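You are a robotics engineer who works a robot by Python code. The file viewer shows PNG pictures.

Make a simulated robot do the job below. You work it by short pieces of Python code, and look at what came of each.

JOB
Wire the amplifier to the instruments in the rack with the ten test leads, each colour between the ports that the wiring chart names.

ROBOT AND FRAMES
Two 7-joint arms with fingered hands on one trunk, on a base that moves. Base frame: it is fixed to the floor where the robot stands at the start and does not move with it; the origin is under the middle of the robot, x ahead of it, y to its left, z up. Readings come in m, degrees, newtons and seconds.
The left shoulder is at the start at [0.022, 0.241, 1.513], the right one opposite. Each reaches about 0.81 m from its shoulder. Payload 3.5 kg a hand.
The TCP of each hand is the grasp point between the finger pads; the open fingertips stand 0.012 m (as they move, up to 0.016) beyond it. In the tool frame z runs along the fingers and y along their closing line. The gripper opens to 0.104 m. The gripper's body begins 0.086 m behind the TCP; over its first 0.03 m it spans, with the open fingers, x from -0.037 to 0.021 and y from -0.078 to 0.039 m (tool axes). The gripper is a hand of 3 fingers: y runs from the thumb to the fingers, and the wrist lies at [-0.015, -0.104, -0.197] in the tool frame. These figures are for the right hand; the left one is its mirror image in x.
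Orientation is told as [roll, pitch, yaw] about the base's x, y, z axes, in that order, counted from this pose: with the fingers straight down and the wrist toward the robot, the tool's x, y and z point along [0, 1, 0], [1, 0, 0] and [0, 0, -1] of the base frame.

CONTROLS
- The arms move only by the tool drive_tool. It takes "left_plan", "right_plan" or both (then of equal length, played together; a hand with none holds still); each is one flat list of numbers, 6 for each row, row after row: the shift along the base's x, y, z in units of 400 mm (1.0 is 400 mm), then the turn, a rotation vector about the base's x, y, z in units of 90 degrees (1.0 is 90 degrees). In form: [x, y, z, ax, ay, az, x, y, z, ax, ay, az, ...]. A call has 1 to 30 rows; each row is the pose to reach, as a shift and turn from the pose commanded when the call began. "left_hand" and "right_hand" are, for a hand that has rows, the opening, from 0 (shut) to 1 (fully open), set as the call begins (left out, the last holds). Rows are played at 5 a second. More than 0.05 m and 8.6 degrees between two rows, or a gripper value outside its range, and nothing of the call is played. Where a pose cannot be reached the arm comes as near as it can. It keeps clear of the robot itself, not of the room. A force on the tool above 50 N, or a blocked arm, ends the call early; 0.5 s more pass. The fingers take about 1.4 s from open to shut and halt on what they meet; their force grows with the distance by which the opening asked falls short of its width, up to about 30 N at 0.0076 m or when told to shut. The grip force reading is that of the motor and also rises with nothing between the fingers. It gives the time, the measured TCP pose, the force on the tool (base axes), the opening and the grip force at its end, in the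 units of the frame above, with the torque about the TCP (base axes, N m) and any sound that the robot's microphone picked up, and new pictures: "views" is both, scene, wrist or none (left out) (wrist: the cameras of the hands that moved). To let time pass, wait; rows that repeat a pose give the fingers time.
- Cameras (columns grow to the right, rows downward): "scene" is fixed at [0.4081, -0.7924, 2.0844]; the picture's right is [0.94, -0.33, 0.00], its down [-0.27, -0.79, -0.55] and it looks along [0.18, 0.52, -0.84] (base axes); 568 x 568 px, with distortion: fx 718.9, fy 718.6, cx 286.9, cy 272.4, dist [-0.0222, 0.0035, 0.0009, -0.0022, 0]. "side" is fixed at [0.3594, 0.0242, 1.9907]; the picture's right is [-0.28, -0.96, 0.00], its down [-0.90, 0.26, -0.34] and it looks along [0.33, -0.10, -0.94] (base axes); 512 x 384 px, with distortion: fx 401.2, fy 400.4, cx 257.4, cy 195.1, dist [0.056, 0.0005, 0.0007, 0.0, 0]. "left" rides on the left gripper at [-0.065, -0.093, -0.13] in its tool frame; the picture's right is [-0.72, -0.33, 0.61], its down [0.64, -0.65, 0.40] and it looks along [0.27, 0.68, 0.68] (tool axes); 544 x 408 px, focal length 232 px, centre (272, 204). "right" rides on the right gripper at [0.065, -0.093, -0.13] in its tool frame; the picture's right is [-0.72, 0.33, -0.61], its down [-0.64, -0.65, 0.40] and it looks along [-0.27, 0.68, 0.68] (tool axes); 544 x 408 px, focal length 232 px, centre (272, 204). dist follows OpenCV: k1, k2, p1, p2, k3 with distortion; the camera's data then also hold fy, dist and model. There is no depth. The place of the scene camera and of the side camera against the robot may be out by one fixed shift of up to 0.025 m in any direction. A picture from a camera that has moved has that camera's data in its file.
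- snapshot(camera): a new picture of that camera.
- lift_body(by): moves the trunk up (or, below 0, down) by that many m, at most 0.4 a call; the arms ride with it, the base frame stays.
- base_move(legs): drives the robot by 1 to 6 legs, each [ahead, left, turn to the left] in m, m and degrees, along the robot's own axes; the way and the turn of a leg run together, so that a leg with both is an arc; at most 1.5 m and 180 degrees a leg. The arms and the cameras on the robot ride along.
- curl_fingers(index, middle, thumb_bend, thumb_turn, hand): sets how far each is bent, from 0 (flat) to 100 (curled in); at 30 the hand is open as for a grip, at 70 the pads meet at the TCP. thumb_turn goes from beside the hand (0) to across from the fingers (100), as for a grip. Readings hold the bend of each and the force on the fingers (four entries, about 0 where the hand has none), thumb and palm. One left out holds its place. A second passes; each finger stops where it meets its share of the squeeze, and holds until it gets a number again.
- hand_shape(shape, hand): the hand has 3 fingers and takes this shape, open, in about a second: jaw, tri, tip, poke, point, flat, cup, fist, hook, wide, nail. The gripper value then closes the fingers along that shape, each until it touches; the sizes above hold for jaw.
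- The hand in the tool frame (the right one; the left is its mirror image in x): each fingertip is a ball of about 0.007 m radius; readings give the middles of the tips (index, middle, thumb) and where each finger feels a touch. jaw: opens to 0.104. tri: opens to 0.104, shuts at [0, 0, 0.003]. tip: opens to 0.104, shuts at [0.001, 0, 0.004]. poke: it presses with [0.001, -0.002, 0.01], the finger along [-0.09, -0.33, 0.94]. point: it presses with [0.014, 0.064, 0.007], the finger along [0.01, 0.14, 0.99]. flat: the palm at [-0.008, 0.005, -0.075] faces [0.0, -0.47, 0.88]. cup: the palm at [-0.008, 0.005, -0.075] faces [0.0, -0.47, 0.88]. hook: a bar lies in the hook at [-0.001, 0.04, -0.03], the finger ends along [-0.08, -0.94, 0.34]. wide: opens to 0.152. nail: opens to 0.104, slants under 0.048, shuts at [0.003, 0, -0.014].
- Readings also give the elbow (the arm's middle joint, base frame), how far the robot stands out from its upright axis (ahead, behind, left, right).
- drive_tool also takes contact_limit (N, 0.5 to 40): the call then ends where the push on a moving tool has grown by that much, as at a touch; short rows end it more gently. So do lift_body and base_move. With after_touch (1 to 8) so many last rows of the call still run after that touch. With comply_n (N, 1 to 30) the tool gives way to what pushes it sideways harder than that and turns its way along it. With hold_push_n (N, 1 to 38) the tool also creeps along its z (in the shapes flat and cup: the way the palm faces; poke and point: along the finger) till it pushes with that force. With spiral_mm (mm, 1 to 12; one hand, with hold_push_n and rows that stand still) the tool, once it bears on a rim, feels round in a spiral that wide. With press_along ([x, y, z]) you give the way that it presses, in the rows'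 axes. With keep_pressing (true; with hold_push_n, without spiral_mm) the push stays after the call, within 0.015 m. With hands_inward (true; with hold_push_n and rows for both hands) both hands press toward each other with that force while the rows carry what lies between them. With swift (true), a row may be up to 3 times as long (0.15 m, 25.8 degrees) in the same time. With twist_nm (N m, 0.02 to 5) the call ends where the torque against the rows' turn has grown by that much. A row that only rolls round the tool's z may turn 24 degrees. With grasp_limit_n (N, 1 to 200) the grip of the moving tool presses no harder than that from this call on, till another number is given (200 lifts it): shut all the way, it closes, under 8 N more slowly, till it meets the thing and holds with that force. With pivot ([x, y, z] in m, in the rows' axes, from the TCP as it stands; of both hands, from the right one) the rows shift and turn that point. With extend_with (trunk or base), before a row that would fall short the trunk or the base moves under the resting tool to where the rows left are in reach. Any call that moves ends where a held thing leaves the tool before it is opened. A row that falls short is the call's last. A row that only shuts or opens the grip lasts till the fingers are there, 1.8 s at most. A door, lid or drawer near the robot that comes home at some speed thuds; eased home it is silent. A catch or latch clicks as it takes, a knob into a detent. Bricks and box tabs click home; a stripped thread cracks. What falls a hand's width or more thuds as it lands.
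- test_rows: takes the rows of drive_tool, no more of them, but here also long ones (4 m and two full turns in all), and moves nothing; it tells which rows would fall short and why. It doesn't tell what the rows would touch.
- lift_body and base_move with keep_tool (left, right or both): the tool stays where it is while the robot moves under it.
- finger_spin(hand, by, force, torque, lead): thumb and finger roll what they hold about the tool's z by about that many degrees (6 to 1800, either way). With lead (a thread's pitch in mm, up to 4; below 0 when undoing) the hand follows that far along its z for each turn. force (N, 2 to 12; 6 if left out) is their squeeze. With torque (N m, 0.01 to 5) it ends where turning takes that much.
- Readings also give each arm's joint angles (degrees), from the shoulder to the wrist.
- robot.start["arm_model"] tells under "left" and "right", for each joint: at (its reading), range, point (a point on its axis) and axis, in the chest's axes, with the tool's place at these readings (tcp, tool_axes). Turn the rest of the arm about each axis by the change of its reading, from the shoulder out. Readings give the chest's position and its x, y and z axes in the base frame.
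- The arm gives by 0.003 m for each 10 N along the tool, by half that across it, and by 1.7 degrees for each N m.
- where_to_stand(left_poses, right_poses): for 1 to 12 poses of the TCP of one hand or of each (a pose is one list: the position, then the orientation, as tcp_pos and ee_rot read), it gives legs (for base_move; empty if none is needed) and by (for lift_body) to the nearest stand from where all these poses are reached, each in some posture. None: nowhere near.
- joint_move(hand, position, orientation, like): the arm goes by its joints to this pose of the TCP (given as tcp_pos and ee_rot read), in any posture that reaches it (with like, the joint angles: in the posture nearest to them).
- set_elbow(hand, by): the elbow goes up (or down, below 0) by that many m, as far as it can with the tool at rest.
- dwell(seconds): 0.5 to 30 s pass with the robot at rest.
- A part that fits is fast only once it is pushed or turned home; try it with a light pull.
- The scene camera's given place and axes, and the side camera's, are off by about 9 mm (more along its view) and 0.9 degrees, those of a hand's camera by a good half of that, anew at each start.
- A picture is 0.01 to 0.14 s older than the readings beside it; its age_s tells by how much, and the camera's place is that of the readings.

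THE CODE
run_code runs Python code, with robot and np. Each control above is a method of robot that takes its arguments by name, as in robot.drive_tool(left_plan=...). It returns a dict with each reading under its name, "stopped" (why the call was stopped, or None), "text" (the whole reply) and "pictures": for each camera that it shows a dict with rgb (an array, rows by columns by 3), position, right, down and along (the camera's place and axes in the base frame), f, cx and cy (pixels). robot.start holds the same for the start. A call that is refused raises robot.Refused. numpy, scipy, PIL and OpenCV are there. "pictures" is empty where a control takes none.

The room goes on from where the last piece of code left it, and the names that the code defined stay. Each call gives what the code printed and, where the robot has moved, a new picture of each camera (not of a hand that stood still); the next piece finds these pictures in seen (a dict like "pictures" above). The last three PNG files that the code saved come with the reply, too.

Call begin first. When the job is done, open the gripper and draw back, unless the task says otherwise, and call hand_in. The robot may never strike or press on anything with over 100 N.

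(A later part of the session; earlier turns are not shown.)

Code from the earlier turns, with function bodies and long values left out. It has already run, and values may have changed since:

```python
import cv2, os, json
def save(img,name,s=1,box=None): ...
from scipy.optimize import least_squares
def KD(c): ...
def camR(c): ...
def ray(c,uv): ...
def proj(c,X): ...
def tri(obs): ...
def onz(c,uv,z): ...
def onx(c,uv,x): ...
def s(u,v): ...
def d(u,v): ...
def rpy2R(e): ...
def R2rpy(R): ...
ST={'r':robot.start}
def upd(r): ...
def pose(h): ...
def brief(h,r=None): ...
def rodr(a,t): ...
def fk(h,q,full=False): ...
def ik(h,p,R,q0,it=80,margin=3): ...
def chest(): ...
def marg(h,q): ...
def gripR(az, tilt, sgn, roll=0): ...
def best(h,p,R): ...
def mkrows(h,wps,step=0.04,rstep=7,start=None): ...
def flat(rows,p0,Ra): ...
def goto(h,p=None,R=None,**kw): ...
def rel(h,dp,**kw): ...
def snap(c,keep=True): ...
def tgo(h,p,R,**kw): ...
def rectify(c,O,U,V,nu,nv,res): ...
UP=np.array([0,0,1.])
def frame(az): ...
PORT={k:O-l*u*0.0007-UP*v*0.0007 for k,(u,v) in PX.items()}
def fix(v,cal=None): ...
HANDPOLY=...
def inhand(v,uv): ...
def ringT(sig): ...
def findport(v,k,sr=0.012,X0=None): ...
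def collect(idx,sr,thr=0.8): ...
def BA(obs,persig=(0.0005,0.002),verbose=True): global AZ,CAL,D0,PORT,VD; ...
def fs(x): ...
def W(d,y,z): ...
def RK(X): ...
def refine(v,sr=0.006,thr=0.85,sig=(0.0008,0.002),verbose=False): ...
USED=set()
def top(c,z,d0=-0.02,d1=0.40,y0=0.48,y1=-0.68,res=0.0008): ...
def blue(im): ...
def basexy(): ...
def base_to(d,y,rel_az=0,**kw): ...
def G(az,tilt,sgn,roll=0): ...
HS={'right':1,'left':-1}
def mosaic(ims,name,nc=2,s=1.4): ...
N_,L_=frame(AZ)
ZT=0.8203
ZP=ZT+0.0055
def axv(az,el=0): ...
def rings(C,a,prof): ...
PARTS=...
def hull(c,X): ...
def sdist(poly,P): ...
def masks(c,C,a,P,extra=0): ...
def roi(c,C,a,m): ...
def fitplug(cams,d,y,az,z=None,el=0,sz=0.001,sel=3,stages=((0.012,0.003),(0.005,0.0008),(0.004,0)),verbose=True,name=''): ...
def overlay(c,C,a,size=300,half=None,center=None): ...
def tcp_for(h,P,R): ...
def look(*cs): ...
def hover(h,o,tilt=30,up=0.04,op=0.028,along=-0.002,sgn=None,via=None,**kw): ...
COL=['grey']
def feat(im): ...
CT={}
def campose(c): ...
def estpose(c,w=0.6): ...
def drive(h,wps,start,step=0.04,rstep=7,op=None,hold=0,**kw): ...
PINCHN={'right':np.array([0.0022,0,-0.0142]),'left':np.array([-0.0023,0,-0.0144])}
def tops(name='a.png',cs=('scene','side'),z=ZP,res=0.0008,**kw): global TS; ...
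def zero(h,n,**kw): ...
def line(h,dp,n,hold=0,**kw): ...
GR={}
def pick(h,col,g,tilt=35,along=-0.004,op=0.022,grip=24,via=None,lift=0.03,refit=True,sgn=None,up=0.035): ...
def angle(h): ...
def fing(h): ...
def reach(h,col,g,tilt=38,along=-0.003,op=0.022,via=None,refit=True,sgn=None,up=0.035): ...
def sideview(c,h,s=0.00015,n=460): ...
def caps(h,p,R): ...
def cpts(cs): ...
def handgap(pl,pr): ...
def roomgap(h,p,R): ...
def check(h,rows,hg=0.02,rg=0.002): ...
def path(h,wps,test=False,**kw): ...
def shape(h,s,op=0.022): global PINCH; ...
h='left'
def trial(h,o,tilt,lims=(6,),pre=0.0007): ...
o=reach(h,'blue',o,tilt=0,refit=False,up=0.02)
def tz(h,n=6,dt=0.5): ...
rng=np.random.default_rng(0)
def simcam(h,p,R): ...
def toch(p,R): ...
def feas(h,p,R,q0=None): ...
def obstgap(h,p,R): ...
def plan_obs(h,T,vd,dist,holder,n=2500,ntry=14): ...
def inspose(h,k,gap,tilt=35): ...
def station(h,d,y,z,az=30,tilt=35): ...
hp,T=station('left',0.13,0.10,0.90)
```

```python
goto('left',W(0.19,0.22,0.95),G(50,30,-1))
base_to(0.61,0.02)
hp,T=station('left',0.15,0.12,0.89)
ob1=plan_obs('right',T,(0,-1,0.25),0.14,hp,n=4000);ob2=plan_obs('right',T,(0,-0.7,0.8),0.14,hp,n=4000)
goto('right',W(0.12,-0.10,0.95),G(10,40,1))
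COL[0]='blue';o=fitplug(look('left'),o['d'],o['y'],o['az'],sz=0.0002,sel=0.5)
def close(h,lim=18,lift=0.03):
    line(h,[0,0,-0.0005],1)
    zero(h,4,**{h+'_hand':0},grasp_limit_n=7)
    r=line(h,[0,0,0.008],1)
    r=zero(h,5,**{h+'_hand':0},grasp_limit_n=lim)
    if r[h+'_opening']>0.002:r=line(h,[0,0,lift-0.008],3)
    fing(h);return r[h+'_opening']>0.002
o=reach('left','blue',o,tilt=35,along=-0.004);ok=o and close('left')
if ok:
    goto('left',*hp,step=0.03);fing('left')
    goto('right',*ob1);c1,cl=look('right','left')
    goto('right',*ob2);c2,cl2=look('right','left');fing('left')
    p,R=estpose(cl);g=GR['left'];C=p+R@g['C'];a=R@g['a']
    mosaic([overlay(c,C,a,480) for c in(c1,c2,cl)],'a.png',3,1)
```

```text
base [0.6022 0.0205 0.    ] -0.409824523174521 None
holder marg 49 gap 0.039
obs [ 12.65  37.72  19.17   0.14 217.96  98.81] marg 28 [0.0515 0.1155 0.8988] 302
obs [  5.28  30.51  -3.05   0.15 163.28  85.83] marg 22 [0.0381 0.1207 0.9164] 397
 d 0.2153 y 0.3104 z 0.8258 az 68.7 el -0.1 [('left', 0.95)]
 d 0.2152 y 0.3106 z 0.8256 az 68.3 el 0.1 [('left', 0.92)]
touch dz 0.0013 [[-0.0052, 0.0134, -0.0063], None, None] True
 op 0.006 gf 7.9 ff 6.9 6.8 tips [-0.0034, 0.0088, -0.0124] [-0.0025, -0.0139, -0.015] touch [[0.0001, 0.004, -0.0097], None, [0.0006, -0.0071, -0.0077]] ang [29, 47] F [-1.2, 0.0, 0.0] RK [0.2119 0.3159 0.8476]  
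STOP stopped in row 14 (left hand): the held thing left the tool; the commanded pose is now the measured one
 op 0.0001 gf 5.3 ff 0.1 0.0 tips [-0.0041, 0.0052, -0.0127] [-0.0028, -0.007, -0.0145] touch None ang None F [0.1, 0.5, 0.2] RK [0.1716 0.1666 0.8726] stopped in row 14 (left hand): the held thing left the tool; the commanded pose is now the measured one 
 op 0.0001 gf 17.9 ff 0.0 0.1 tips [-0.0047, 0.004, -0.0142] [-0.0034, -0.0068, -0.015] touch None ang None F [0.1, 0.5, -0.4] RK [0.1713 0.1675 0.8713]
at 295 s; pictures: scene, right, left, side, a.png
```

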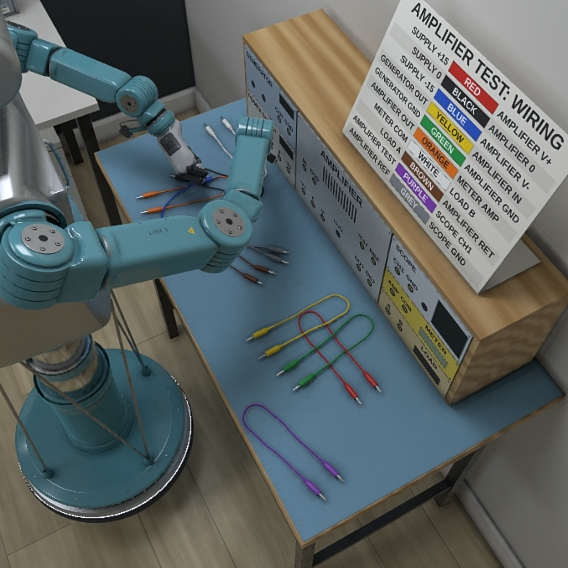

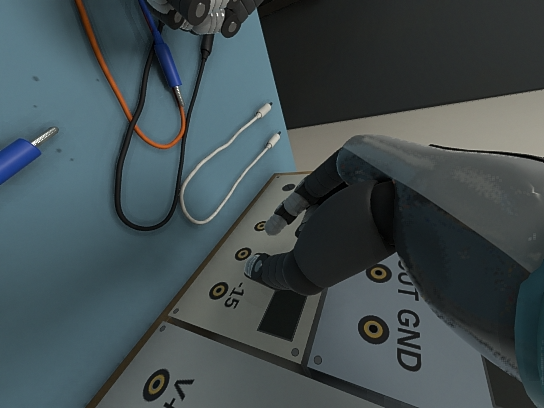

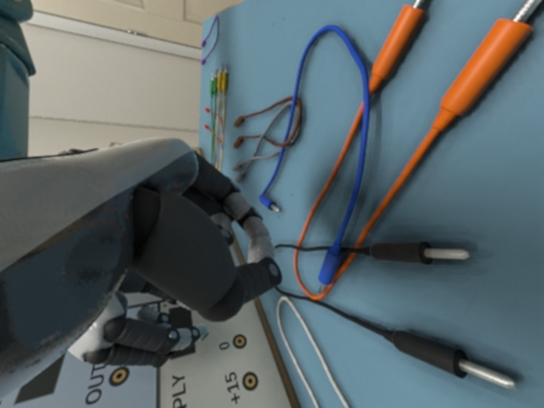

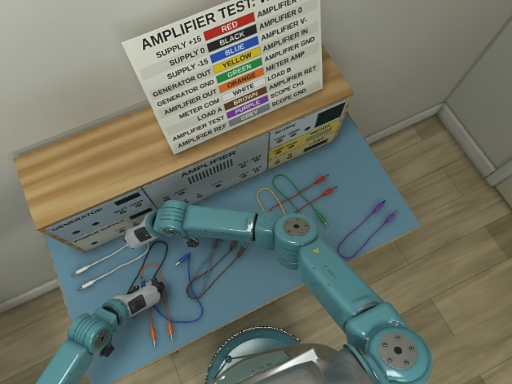

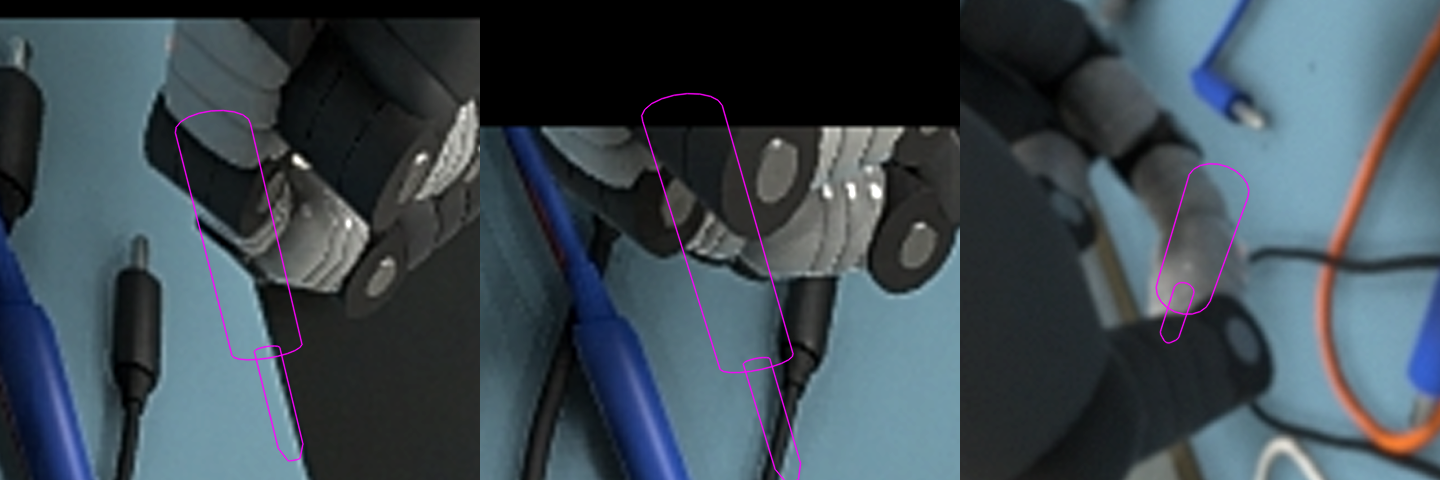

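```python
zero('left',3,left_hand=0.2)
goto('right',W(0.10,-0.15,0.97),G(5,40,1));goto('left',W(0.17,0.30,0.97),G(20,20,-1))
upd(robot.hand_shape(shape='tri',hand='right'));print(ST['r']['right_fingertips'])
for op in(0.026,0.012,0.006):
    zero('right',7,right_hand=op/0.104);print(ST['r']['right_opening'],ST['r']['right_fingertips'])
c0,A0=chest();print(RK(c0))
def feas_at(h,p,R,bd,by,cz=None):
    c=W(bd-0.03,by,cz or c0[2]);b=best(h,A0.T@(p-c),A0.T@R)
    return None if b is None else (round(b[0]),np.round(b[1]).astype(int).tolist(),round(float((c+A0@fk(h,b[1],True)[2][3])[2]),2))
for bd in(0.61,0.68):
  for y in(-0.1,0.1):
    print(bd,y,'recv port',feas_at('right',W(0.025,y,0.86),G(0,88,1,-30),bd,0))
    print(bd,y,'recv ho',feas_at('right',W(0.13,y,0.89),G(0,88,1,-30),bd,0))
    print(bd,y,'give ho',feas_at('left',W(0.11,y,0.88),G(0,0,-1),bd,0))
    print(bd,y,'recv ho25',feas_at('right',W(0.13,y,0.89),G(25,88,1,-30),bd,0))
    print(bd,y,'give ho25',feas_at('left',W(0.11,y,0.88),G(25,0,-1),bd,0))
```

```text
[[0.009, 0.0578, 0.0027], [-0.0092, 0.055, 0.006], [0.0002, -0.0582, 0.0017]]
0.0263 [[0.0083, 0.0195, 0.0029], [-0.0095, 0.02, 0.0044], [0.0001, -0.0201, 0.003]]
0.0127 [[0.0075, 0.0132, 0.0039], [-0.0093, 0.0123, 0.004], [0.0009, -0.014, 0.0034]]
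0.0059 [[0.0076, 0.01, 0.0047], [-0.0085, 0.0098, 0.0024], [-0.0008, -0.0095, 0.0024]]
[0.5785 0.021  1.2805]
0.61 -0.1 recv port (48, [31, 25, -59, 77, -37, -11, -37], 1.03)
0.61 -0.1 recv ho (39, [3, 25, -38, 105, -6, -19, -87], 1.0)
0.61 -0.1 give ho (19, [68, -4, -83, 44, 96, -52, -54], 1.15)
0.61 -0.1 recv ho25 (47, [36, 47, -75, 97, 9, 6, -77], 1.09)
0.61 -0.1 give ho25 (25, [59, 2, -74, 64, 58, -50, -9], 1.11)
0.61 0.1 recv port (16, [39, -7, -68, 49, -53, -21, -23], 1.04)
0.61 0.1 recv ho (27, [26, 4, -71, 83, -41, -38, -44], 1.0)
0.61 0.1 give ho (52, [66, 29, -82, 70, 102, -55, -63], 1.15)
0.61 0.1 recv ho25 (40, [43, 17, -85, 85, -27, -15, -41], 1.05)
0.61 0.1 give ho25 (57, [57, 34, -73, 85, 74, -48, -23], 1.13)
0.68 -0.1 recv port (39, [39, 16, -56, 55, 6, 1, -81], 1.05)
0.68 -0.1 recv ho (52, [28, 32, -61, 92, -27, -20, -45], 1.04)
0.68 -0.1 give ho None
0.68 -0.1 recv ho25 (63, [44, 40, -77, 81, -14, 13, -51], 1.09)
0.68 -0.1 give ho25 (9, [70, -14, -82, 21, 93, -43, -42], 1.17)
0.68 0.1 recv port None
0.68 0.1 recv ho (23, [36, 0, -70, 69, -37, -31, -40], 1.03)
0.68 0.1 give ho (31, [66, 10, -60, 33, 92, -70, -82], 1.15)
0.68 0.1 recv ho25 (34, [50, 11, -85, 68, -39, -4, -23], 1.07)
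0.68 0.1 give ho25 (48, [70, 25, -86, 60, 98, -43, -41], 1.16)
at 308 s; pictures: scene, right, left, side
```

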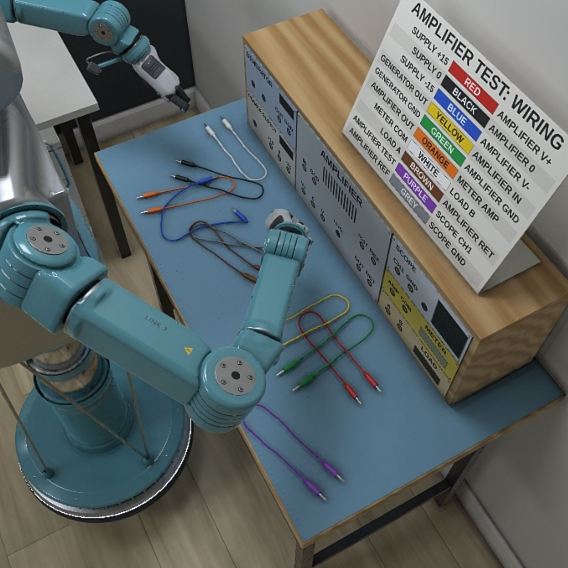

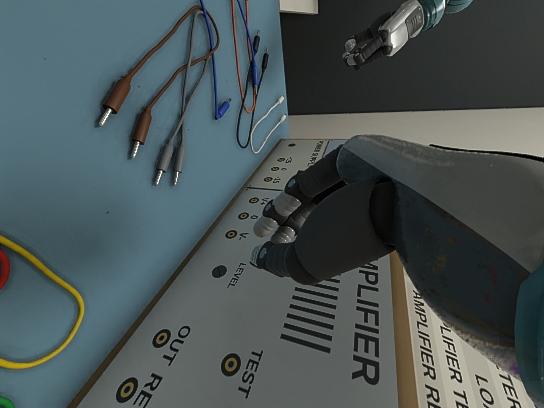

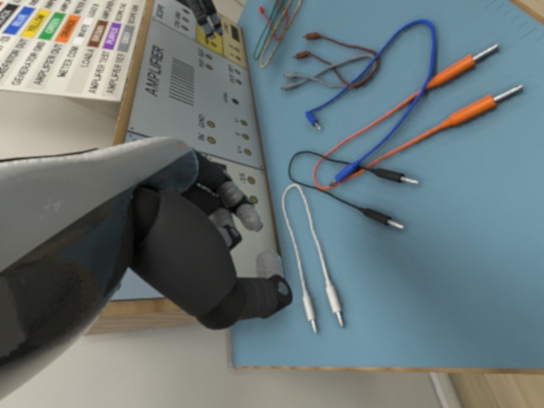

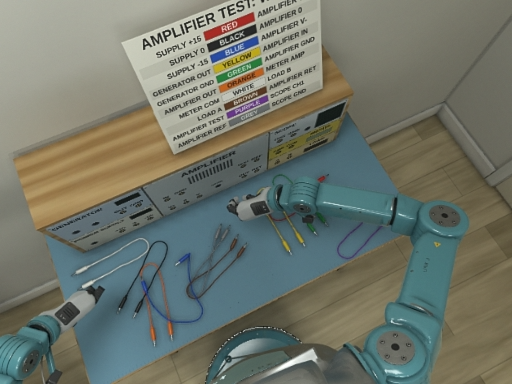

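```python
TRI={'right':np.array([-0.0003,0.0018,0.0035]),'left':np.array([0.0003,0.0018,0.0035])}
zero('right',4,right_hand=0.02/0.104)
def local(cs,d0,d1,y0,y1,res=0.0004,name='a.png',z=None,nc=None,gain=1.3):
    ims=[]
    for c in cs:
        im=np.ascontiguousarray(np.clip(top(c,z or ZP,d0,d1,y0,y1,res)*gain,0,255).astype(np.uint8))
        for y in np.arange(np.ceil(y1*20),y0*20)/20:
            u=int((y0-y)/res);cv2.putText(im,'%.2f'%y,(u-16,im.shape[0]-4),0,0.42,(255,255,0),1)
            for d in np.arange(np.ceil(d0*20),d1*20)/20:
                cv2.drawMarker(im,(u,int((d-d0)/res)),(255,255,255),0,7,1);cv2.putText(im,'%.2f'%d,(2,int((d-d0)/res)+4),0,0.42,(255,255,0),1)
        ims.append(im)
    mosaic(ims,name,nc or len(ims),1)
TS=look('left','scene','side');local(TS[:2],0.04,0.34,0.3,-0.06,0.0005)
```

```text
at 309 s; pictures: scene, right, side, a.png
```

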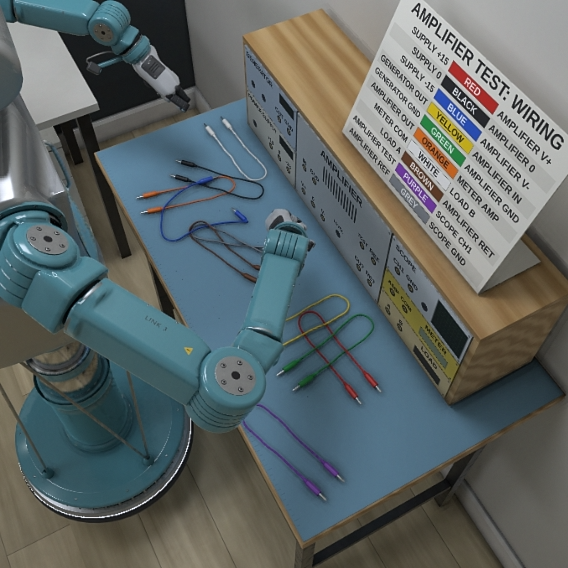

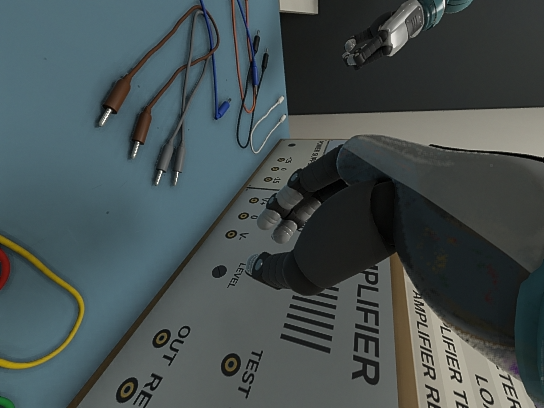

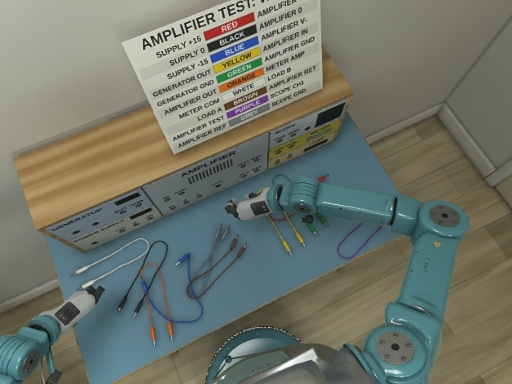

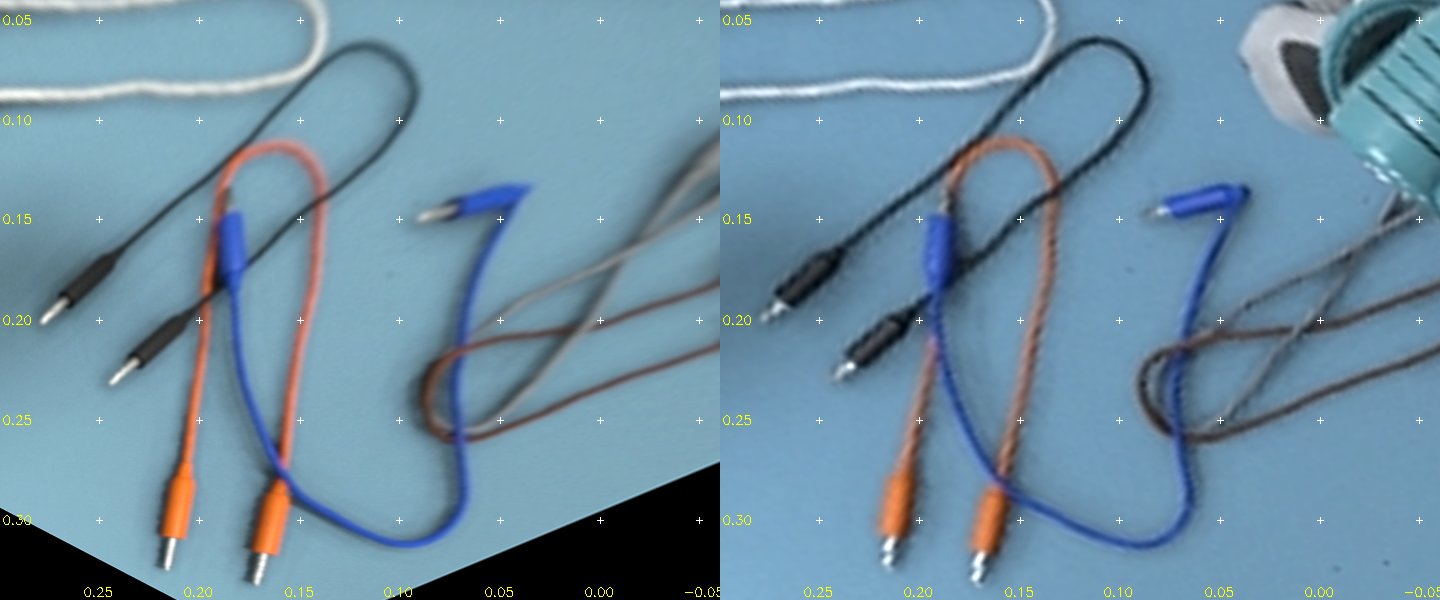

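```python
CRADLE={'right':np.array([0.0030,-0.0012,-0.0102]),'left':np.array([-0.0030,-0.0012,-0.0102])}
def vpick(h,col,o,along=0.010,via=None,sgn=None,refit=True,op=0.021,lift=0.03,lim=9,up=0.06,hg=0.02):
    COL[0]=col;sgn=sgn or HS[h];shape(h,'nail')
    if not isinstance(o,dict):o=dict(C=W(o[0],o[1],ZP),a=axv(o[2]),d=o[0],y=o[1],az=o[2],z=ZP)
    def tgt(o):
        R=G(o['az'],0,sgn);P=o['C']+along*axv(o['az']);P[2]=ZT+0.0035
        return P-R@CRADLE[h],R
    p,R=tgt(o);wps=(via or [])+[(p+UP*up,R)]
    t=path(h,wps+[(p,R)],test=True)['text']
    if not t.startswith('every row'):print('TEST',t);return None
    path(h,wps,op=op/0.104,hg=hg);c=look(h)[0];o2=o
    if refit:
        o2=fitplug([c],o['d'],o['y'],o['az'],z=o['z'] if o['z']>ZP+0.002 else None,sz=0.0002,sel=0.5,stages=((0.007,0.0015),(0.004,0)))
        if o2 is None or np.linalg.norm(o2['C']-o['C'])>0.005 or o2['q'][0][1]<0.45:
            print('fit doubtful; not descending');mosaic([overlay(c,o['C'],o['a'],400),overlay(c,(o2 or o)['C'],(o2 or o)['a'],400)],'p.png',2,1);return None
    p,R=tgt(o2);drive(h,[(p+UP*0.005,R)],estpose(c),step=0.02)
    r=line(h,[0,0,-0.011],11,contact_limit=2.0);dz=pose(h)[0][2]-0.8127;print('touch dz %.4f'%dz,r.get(h+'_touch'),bool(r['stopped']))
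    if dz>0.0035:print('stopped high');mosaic([overlay(look(h)[0],o2['C'],o2['a'],400)],'p.png',1,1);return None
    line(h,[0,0,-0.001],1)
    zero(h,5,**{h+'_hand':0},grasp_limit_n=lim)
    r=line(h,[0,0,lift],max(2,int(lift/0.008)));fing(h)
    if r[h+'_opening']<0.002:return None
    a=R.T@axv(o2['az']);GR[h]=dict(col=col,sgn=sgn,a=a,C=CRADLE[h]-along*a)
    return o2
def held(h,c=None):
    p,R=estpose(c) if c is not None else pose(h);g=GR[h];return p+R@g['C'],R@g['a']
def carry(h,C,az,via=(),**kw):
    g=GR[h];wps=[]
    for Cc,aa in list(via)+[(C,az)]:
        R=G(aa,0,g['sgn']);wps.append((Cc-R@g['C'],R))
    t=path(h,wps,test=True)['text']
    if not t.startswith('every row'):raise RuntimeError(t)
    r=path(h,wps,**{'step':0.025,**kw});fing(h)
    if r['stopped'] or r[h+'_opening']<0.002:raise RuntimeError('carry failed')
def recvpose(h,C,a,back=0.009,roll=30):
    az=np.degrees(np.arctan2(a@L_,a@N_));R=G(az,90,HS[h],-HS[h]*roll);return C-axv(az)*back-R@TRI[h],R
COL[0]='blue';o=fitplug(TS,0.14,0.058,102)
goto('right',W(0.16,-0.22,0.97),G(5,70,1,-20))
o=vpick('left','blue',o)
if o:
    carry('left',W(0.12,0.03,0.895),20)
    C,a=held('left');p,R=recvpose('right',C,a)
    print(handgap(pose('left'),(p,R)),handgap(pose('left'),(p-a*0.04,R)),roomgap('right',p,R))
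    path('right',[(p-a*0.06+UP*0.02,R),(p-a*0.04,R)],hg=0.01)
    cr,cl=look('right','left');C,a=held('left',cl)
    mosaic([overlay(c,C,a,500) for c in(cr,cl)],'a.png',2,1)
```

```text
d 0.1411 y 0.0574 z 0.8271 az 108.1 el 15.1 [('left', 0.88), ('scene', 0.74), ('side', 0.78)]
 d 0.1410 y 0.0575 z 0.8258 az 103.1 el -0.0 [('left', 0.66)]
touch dz 0.0006 [[-0.006, 0.0137, -0.0058], None, None] True
 op 0.0053 gf 9.7 ff 7.5 7.5 tips [-0.0051, 0.0081, -0.0135] [-0.0021, -0.0121, -0.0147] touch [[-0.0032, 0.0027, -0.0137], None, [-0.0025, -0.0071, -0.0141]] ang [-2, 7] F [-0.2, 0.8, -0.6] RK [0.1426 0.0699 0.8414]  
 op 0.0052 gf 9.0 ff 7.4 7.3 tips [-0.0051, 0.0081, -0.0135] [-0.0021, -0.0121, -0.0147] touch [[-0.0034, 0.0034, -0.0135], None, [-0.0033, -0.0068, -0.0145]] ang [0, 2] F [-0.4, 0.0, -0.3] RK [0.108  0.0331 0.8857]  
0.0024702109787568052 0.04188732538076061 0.04041497696582086
at 326 s; pictures: scene, right, left, side, a.png
```

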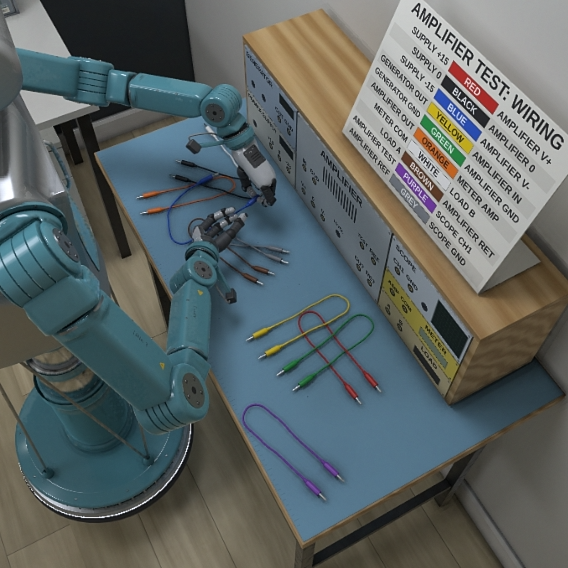

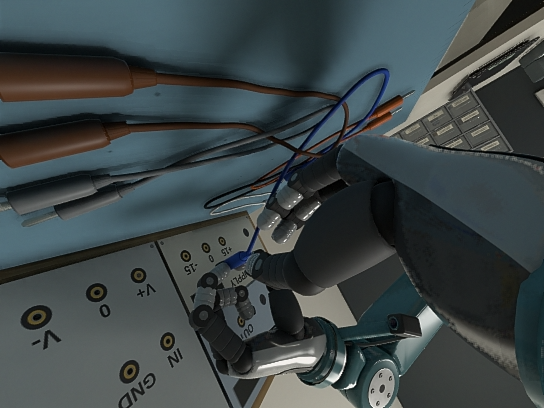

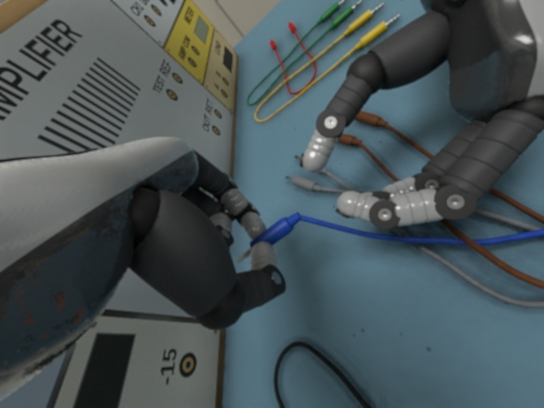

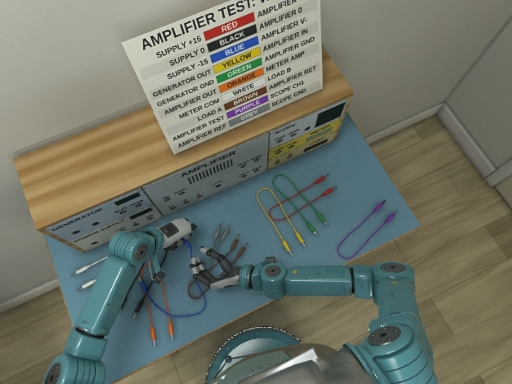

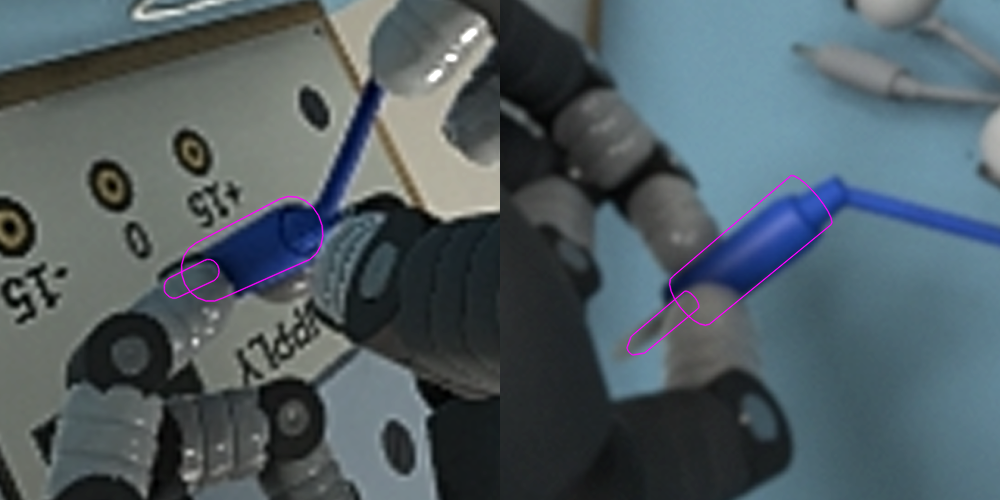

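```python
def fingercaps(h,p,R):
    r=ST['r'];f=np.array(r[h+'_fingertips']);out=[]
    if r[h+'_shape']=='nail':
        out=[(f[0],f[0]+[0,0.021,-0.003]),(f[0]+[0,0.021,-0.003],f[0]+[0,0.03,-0.03]),(f[2],f[2]+[0,-0.028,-0.004]),(f[2]+[0,-0.028,-0.004],f[2]+[0,-0.035,-0.04]),(f[1],f[1]+[0,0.005,0.02]),(f[1]+[0,0.005,0.02],f[1]+[0,0.03,0.018])]
    else:
        for i in(0,1):out+=[(f[i],f[i]+[0,0.013,-0.017]),(f[i]+[0,0.013,-0.017],f[i]+[0,0.018,-0.045])]
        out+=[(f[2],f[2]+[0,-0.008,-0.024]),(f[2]+[0,-0.008,-0.024],f[2]+[0,-0.025,-0.06])]
    return [(p+R@a,p+R@b) for a,b in out]
def setocc(c,poses,rad=0.0085,ownpoly=True):
    M=np.zeros(c['rgb'].shape[:2],np.uint8)
    for h,(p,R) in poses.items():
        for a,b in fingercaps(h,p,R):
            for t in np.linspace(0,1,8):
                X=a+(b-a)*t;z=(X-c['position'])@c['along']
                if z>0.02:
                    uv=proj(c,X)
                    if np.abs(uv).max()<2000:cv2.circle(M,(int(round(uv[0]*8)),int(round(uv[1]*8))),int(8*rad*c['f']/z),1,-1,8,3)
    c['occ']=M>0;return c
def fitheld(h,cams,pR,sig=(0.003,0.0008,0.0012,3,10),minfrac=True):
    p,R=pR;g=GR[h];a0=R@g['a'];C0=p+R@g['C'];e1=R[:,1]-a0*(a0@R[:,1]);e1/=np.linalg.norm(e1);e2=np.cross(a0,e1)
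    s0=g.get('s',0.0);COL[0]=g['col']
    def mk(x):
        a=a0+e1*np.radians(x[3])+e2*np.radians(x[4]);a/=np.linalg.norm(a)
        return C0+a0*s0+(e1*x[1]+e2*x[2])/1000+a*(x[0]/1000-s0),a
    x=np.zeros(5);sg=np.array(sig)*[1000,1000,1000,1,1]
    for m,ex in((0.007,0.0012),(0.004,0)):
        C,a=mk(x);dat=[(c,roi(c,C,a,m)) for c in cams];dat=[(c,r) for c,r in dat if r is not None]
        if not dat:print('no view');return C0,a0
        def f(x,rep=False):
            C,a=mk(x);res=[];q=[]
            for c,(P,F) in dat:
                b,pn=masks(c,C,a,P,ex*c['f']/np.linalg.norm(C-c['position']))
                A=np.c_[b,pn,np.ones(len(b))];co=np.linalg.solve(A.T@A+1e-3*np.eye(3),A.T@F);e=F-A@co;tot=np.sum((F-F.mean(0))**2)
                res.append((e*30/np.sqrt(tot)).ravel());q.append((c['cam'],round(1-float(np.sum(e**2)/tot),2)))
            return q if rep else np.r_[np.concatenate(res),x/sg]
        x=least_squares(f,x,x_scale=[1,1,1,3,3],max_nfev=20,ftol=1e-5).x
    print('held fit',np.round(x,1),f(x,True));return mk(x)
def seat(h,along):
    t=ST['r'].get(h+'_touch');g=GR[h];g['s']=along
    if t and t[0] and t[2]:
        m=(np.array(t[0])+np.array(t[2]))/2;g['C']=np.array([CRADLE[h][0],m[1],m[2]])-along*g['a']
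PARTS['cab']=[(-0.022,0.0018),(-0.024,0.0018)]
seat('left',0.010);pl,pr=estpose(cl),estpose(cr)
for c in(cl,cr):setocc(c,{'left':pl,'right':pr})
fitheld('left',[cl],pl);fitheld('left',[cr],pl);C,a=fitheld('left',[cl,cr],pl)
def dim(c):
    c=dict(c);im=c['rgb'].copy();im[c['occ']]=im[c['occ']]*np.array([1,0.75,0.75]);c['rgb']=im;return c
mosaic([overlay(dim(c),C,a,400) for c in(cr,cl)],'a.png',2,1);print(RK(C),a@N_,a@L_,a[2])
```

```text
held fit [ 2.4  0.2  3.2  1.5 -3.6] [('left', 0.79)]
held fit [ 2.   0.2  1.5 -1.4 -2. ] [('right', 0.43)]
held fit [ 2.  -1.   1.5  3.7 -0.3] [('left', 0.78), ('right', 0.3)]
[0.1193 0.0325 0.8977] 0.9599511311399885 0.28004027542644894 0.008442153880090876
at 326 s; pictures: a.png
```

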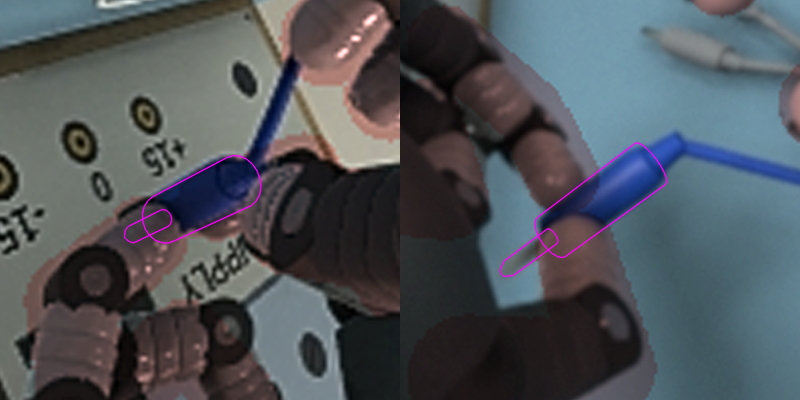

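```python
def fing3(h):
    r=ST['r'];print(' t',r['t'],'op',r[h+'_opening'],'gf',r[h+'_finger_force'],'ff',r[h+'_finger forces'],'tips',r[h+'_fingertips'],'touch',r.get(h+'_touch'),'F',r.get(h+'_mean force',r[h+'_force']),'RK',RK(pose(h)[0]),r['stopped'] or '',r.get('heard',''))
p,R=recvpose('right',C,a,back=0.010)
r=drive('right',[(p-a*0.02,R),(p,R)],pr,step=0.008,contact_limit=3.0);fing3('right')
c1,c2=look('right','left')
r=zero('right',5,right_hand=0,grasp_limit_n=12);fing3('right');fing('left')
c3,c4=look('right','left')
mosaic([overlay(c,C,None,400) for c in(c1,c2,c3,c4)],'a.png',4,1)
```

```text
t 327.8 op 0.0213 gf 0.1 ff [0.0, 0.0, 0.0, 0.0, 0.0, 0.0] tips [[0.0091, 0.0179, 0.0039], [-0.0089, 0.0169, 0.0039], [0.0, -0.0181, 0.0028]] touch None F [-0.7, -1.7, -0.5] RK [0.1323 0.028  0.8978]  
 t 331.0 op 0.0013 gf 8.1 ff [5.3, 2.6, 0.0, 0.1, 6.9, 0.0] tips [[0.0103, 0.0034, 0.0057], [-0.0105, 0.0045, 0.0016], [-0.0004, -0.0102, 0.0021]] touch [[0.0056, 0.0019, 0.0042], [-0.0038, 0.0029, 0.0017], [0.0001, -0.0047, 0.0037]] F [-0.04, 0.16, -0.16] RK [0.1322 0.028  0.898 ]  
 op 0.0053 gf 9.0 ff 7.9 7.8 tips [-0.0051, 0.0081, -0.0135] [-0.0015, -0.0112, -0.0158] touch [[-0.0029, 0.0034, -0.0126], None, [-0.002, -0.0074, -0.0138]] ang [11, 28] F [0.0, -0.11, 0.24] RK [0.108  0.033  0.8858]
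at 331 s; pictures: scene, right, side, a.png
```

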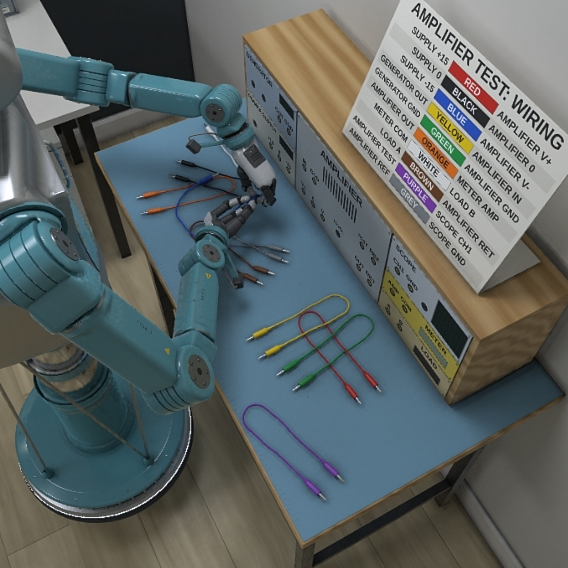

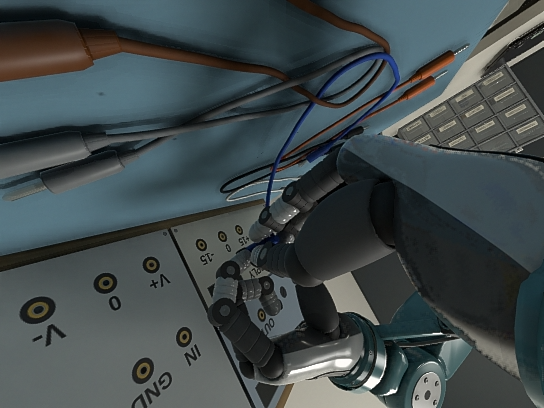

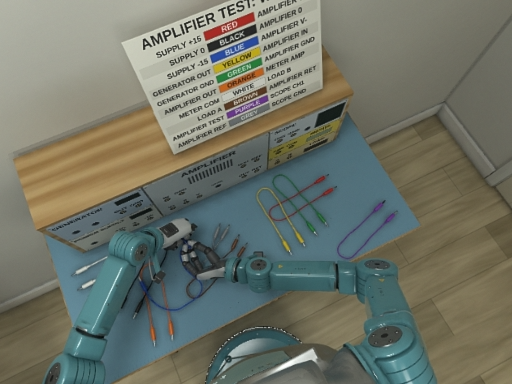

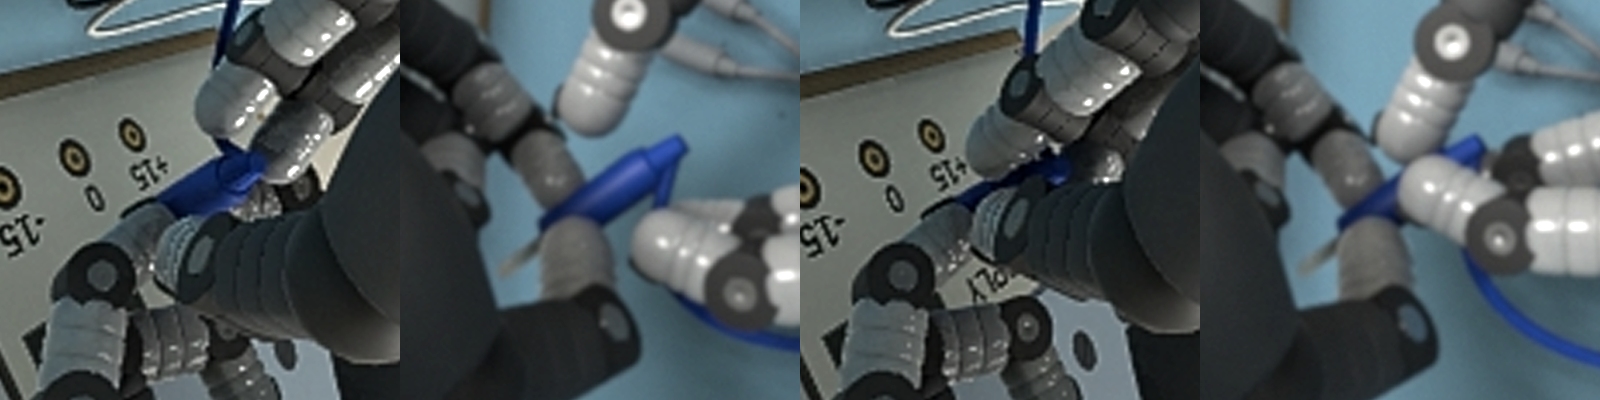

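```python
zero('right',3,right_hand=0.014/0.104)
r=zero('right',5,right_hand=0.0012/0.104,grasp_limit_n=25);fing3('right')
if r['right_finger forces'][4]>1.5:
    r=zero('left',3,left_hand=0.02/0.104);fing3('right')
    line('left',UP*0.04+axv(20)*0.012,3);fing3('right')
    upd(robot.dwell(seconds=8));fing3('right')
c1,c2=look('right','left');p,R=estpose(c1);Cc=p+R@(TRI['right']+[0,-0.0015,0.008])
mosaic([overlay(c,Cc,R[:,2],500) for c in(c1,c2)],'a.png',2,1)
```

```text
t 334.2 op 0.0002 gf 25.2 ff [11.4, 0.0, 0.0, 0.0, 20.0, 0.1] tips [[0.0093, 0.0099, 0.0046], [-0.0096, -0.0016, -0.0003], [0.0004, -0.0014, 0.001]] touch [[0.0058, 0.0088, 0.004], None, [-0.0005, 0.0007, 0.0028]] F [1.0, -0.81, 0.64] RK [0.1314 0.0246 0.8977]  
 t 335.7 op 0.0002 gf 16.1 ff [0.0, 0.1, 0.0, 0.1, 0.1, 0.0] tips [[0.0091, 0.0069, 0.0037], [-0.009, 0.0004, 0.0002], [0.0007, 0.0028, 0.0002]] touch None F [1.47, -1.0, 0.15] RK [0.1332 0.0274 0.8982] stopped in row 1 (right hand): the held thing left the tool; the commanded pose is now the measured one 
 t 337.0 op 0.0002 gf 24.9 ff [0.0, 0.0, 0.0, 0.0, 0.1, 0.0] tips [[0.0082, 0.0075, 0.0045], [-0.0092, -0.0007, 0.0003], [0.0013, 0.0039, 0.0]] touch None F [1.0, 0.0, 0.8] RK [0.1332 0.0274 0.8981]  
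 t 345.0 op 0.0002 gf 25.7 ff [0.0, 0.0, 0.0, 0.0, 0.0, 0.0] tips [[0.0082, 0.0075, 0.0045], [-0.0092, -0.0007, 0.0003], [0.0013, 0.0039, 0.0]] touch None F [0.07, 0.06, -0.06] RK [0.1332 0.0274 0.8982]
at 345 s; pictures: scene, left, side, a.png
```

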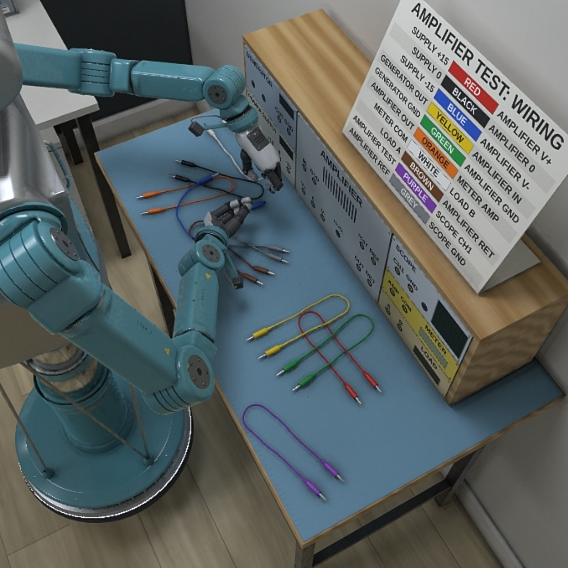

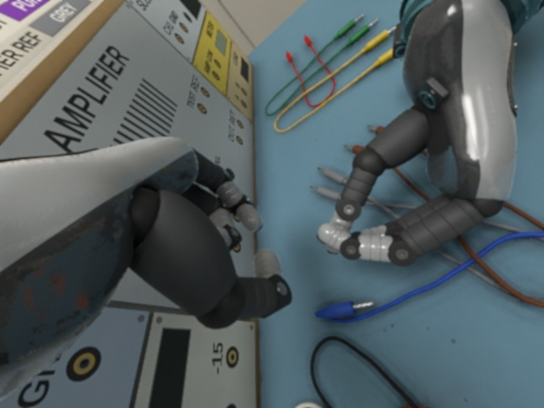

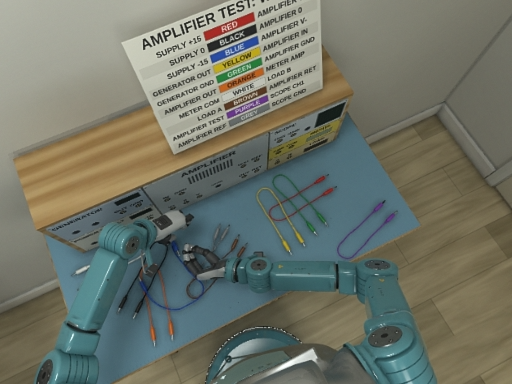

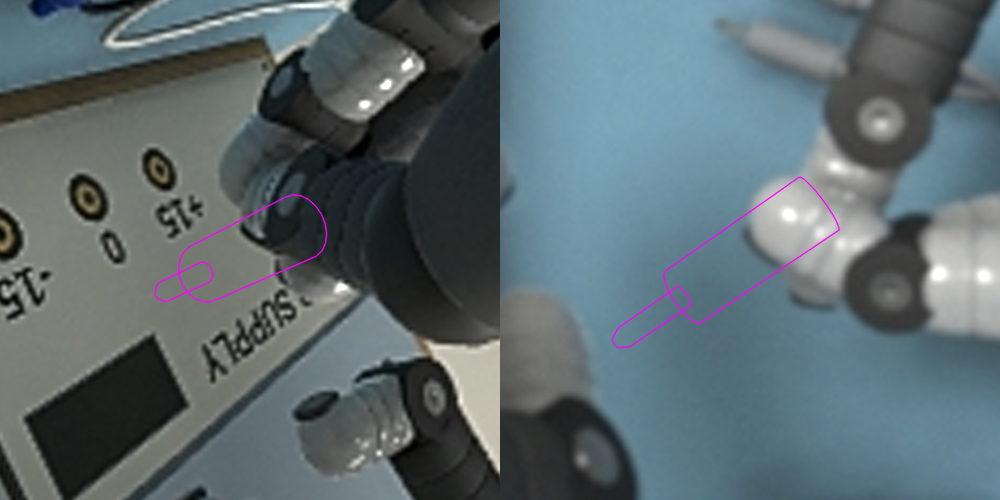

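```python
zero('right',3,right_hand=0.2)
goto('right',W(0.2,-0.2,0.96),G(5,50,1));shape('right','tip')
goto('left',W(0.10,0.10,0.93),G(40,0,-1))
TS=look('left','scene','side');local(TS[:2],0.02,0.34,0.3,-0.06,0.0005)
```

```text
at 354 s; pictures: scene, right, left, side, a.png
```

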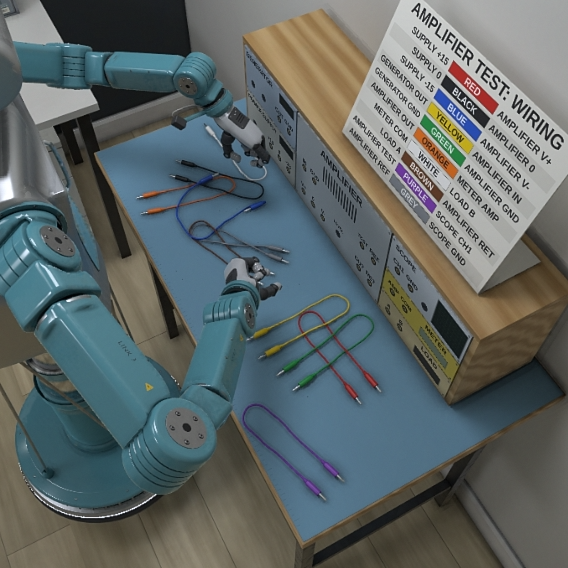

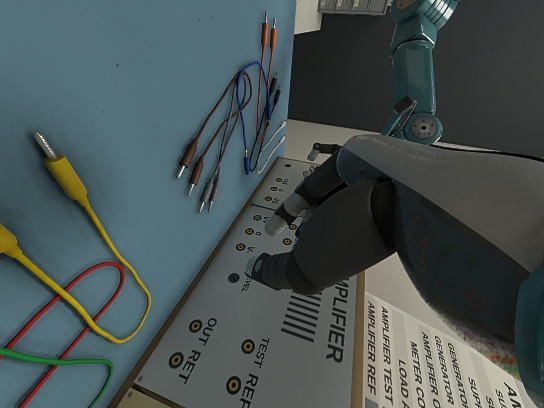

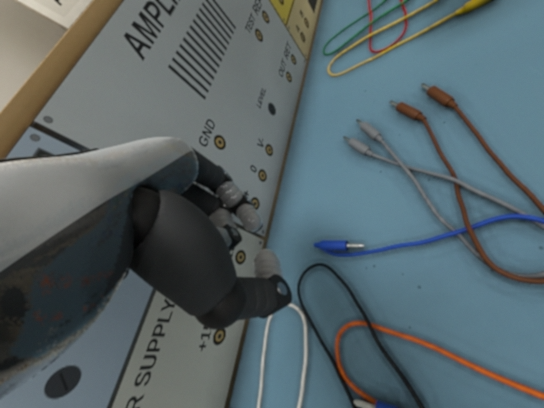

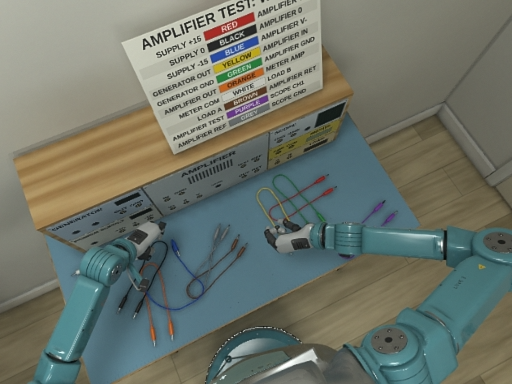

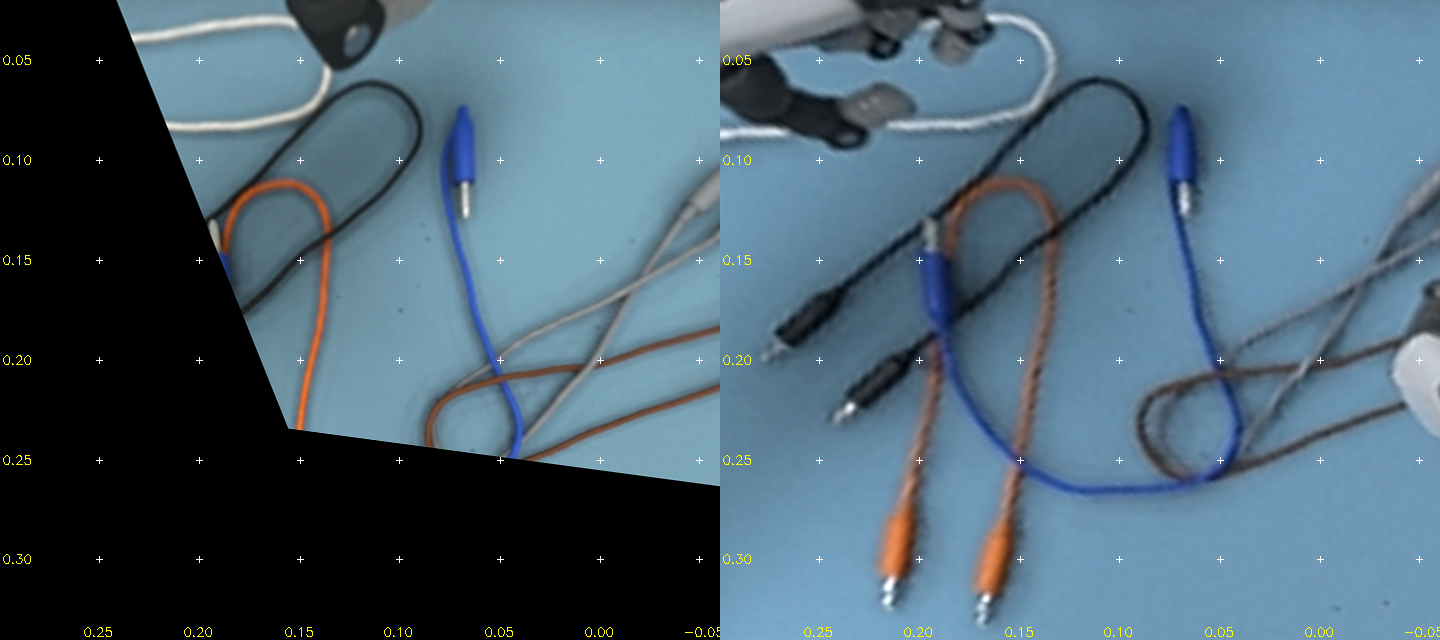

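```python
def putdown(h,d,y,az,via=(),op=0.018,rise=0.06):
    carry(h,W(d,y,ZP+0.012),az,via=via)
    p,R=pose(h);line(h,[0,0,0.8150-p[2]],3,contact_limit=2.5)
    zero(h,3,**{h+'_hand':op/0.104});line(h,UP*rise,3)
COL[0]='blue';o=fitplug(TS[:1],0.096,0.068,181,sz=0.0002,sel=0.5)
o=vpick('left','blue',o,along=0.002,sgn=1,op=0.025,refit=False)
if o:
    putdown('left',0.115,0.025,310)
    TS=look('left','scene','side');local(TS[:2],0.02,0.3,0.2,-0.12,0.0005)
```

```text
d 0.0950 y 0.0691 z 0.8257 az 181.8 el 0.5 [('left', 0.61)]
touch dz 0.0033 None True
 op 0.0003 gf 8.6 ff 12.1 11.9 tips [-0.0038, 0.0052, -0.0115] [-0.0031, -0.0141, -0.0141] touch [[-0.0026, -0.0004, -0.0098], None, [-0.0022, -0.0089, -0.01]] ang [17, 38] F [0.1, -0.6, 0.1] RK [0.0946 0.0687 0.8436]
at 362 s; pictures: scene, left, side
```

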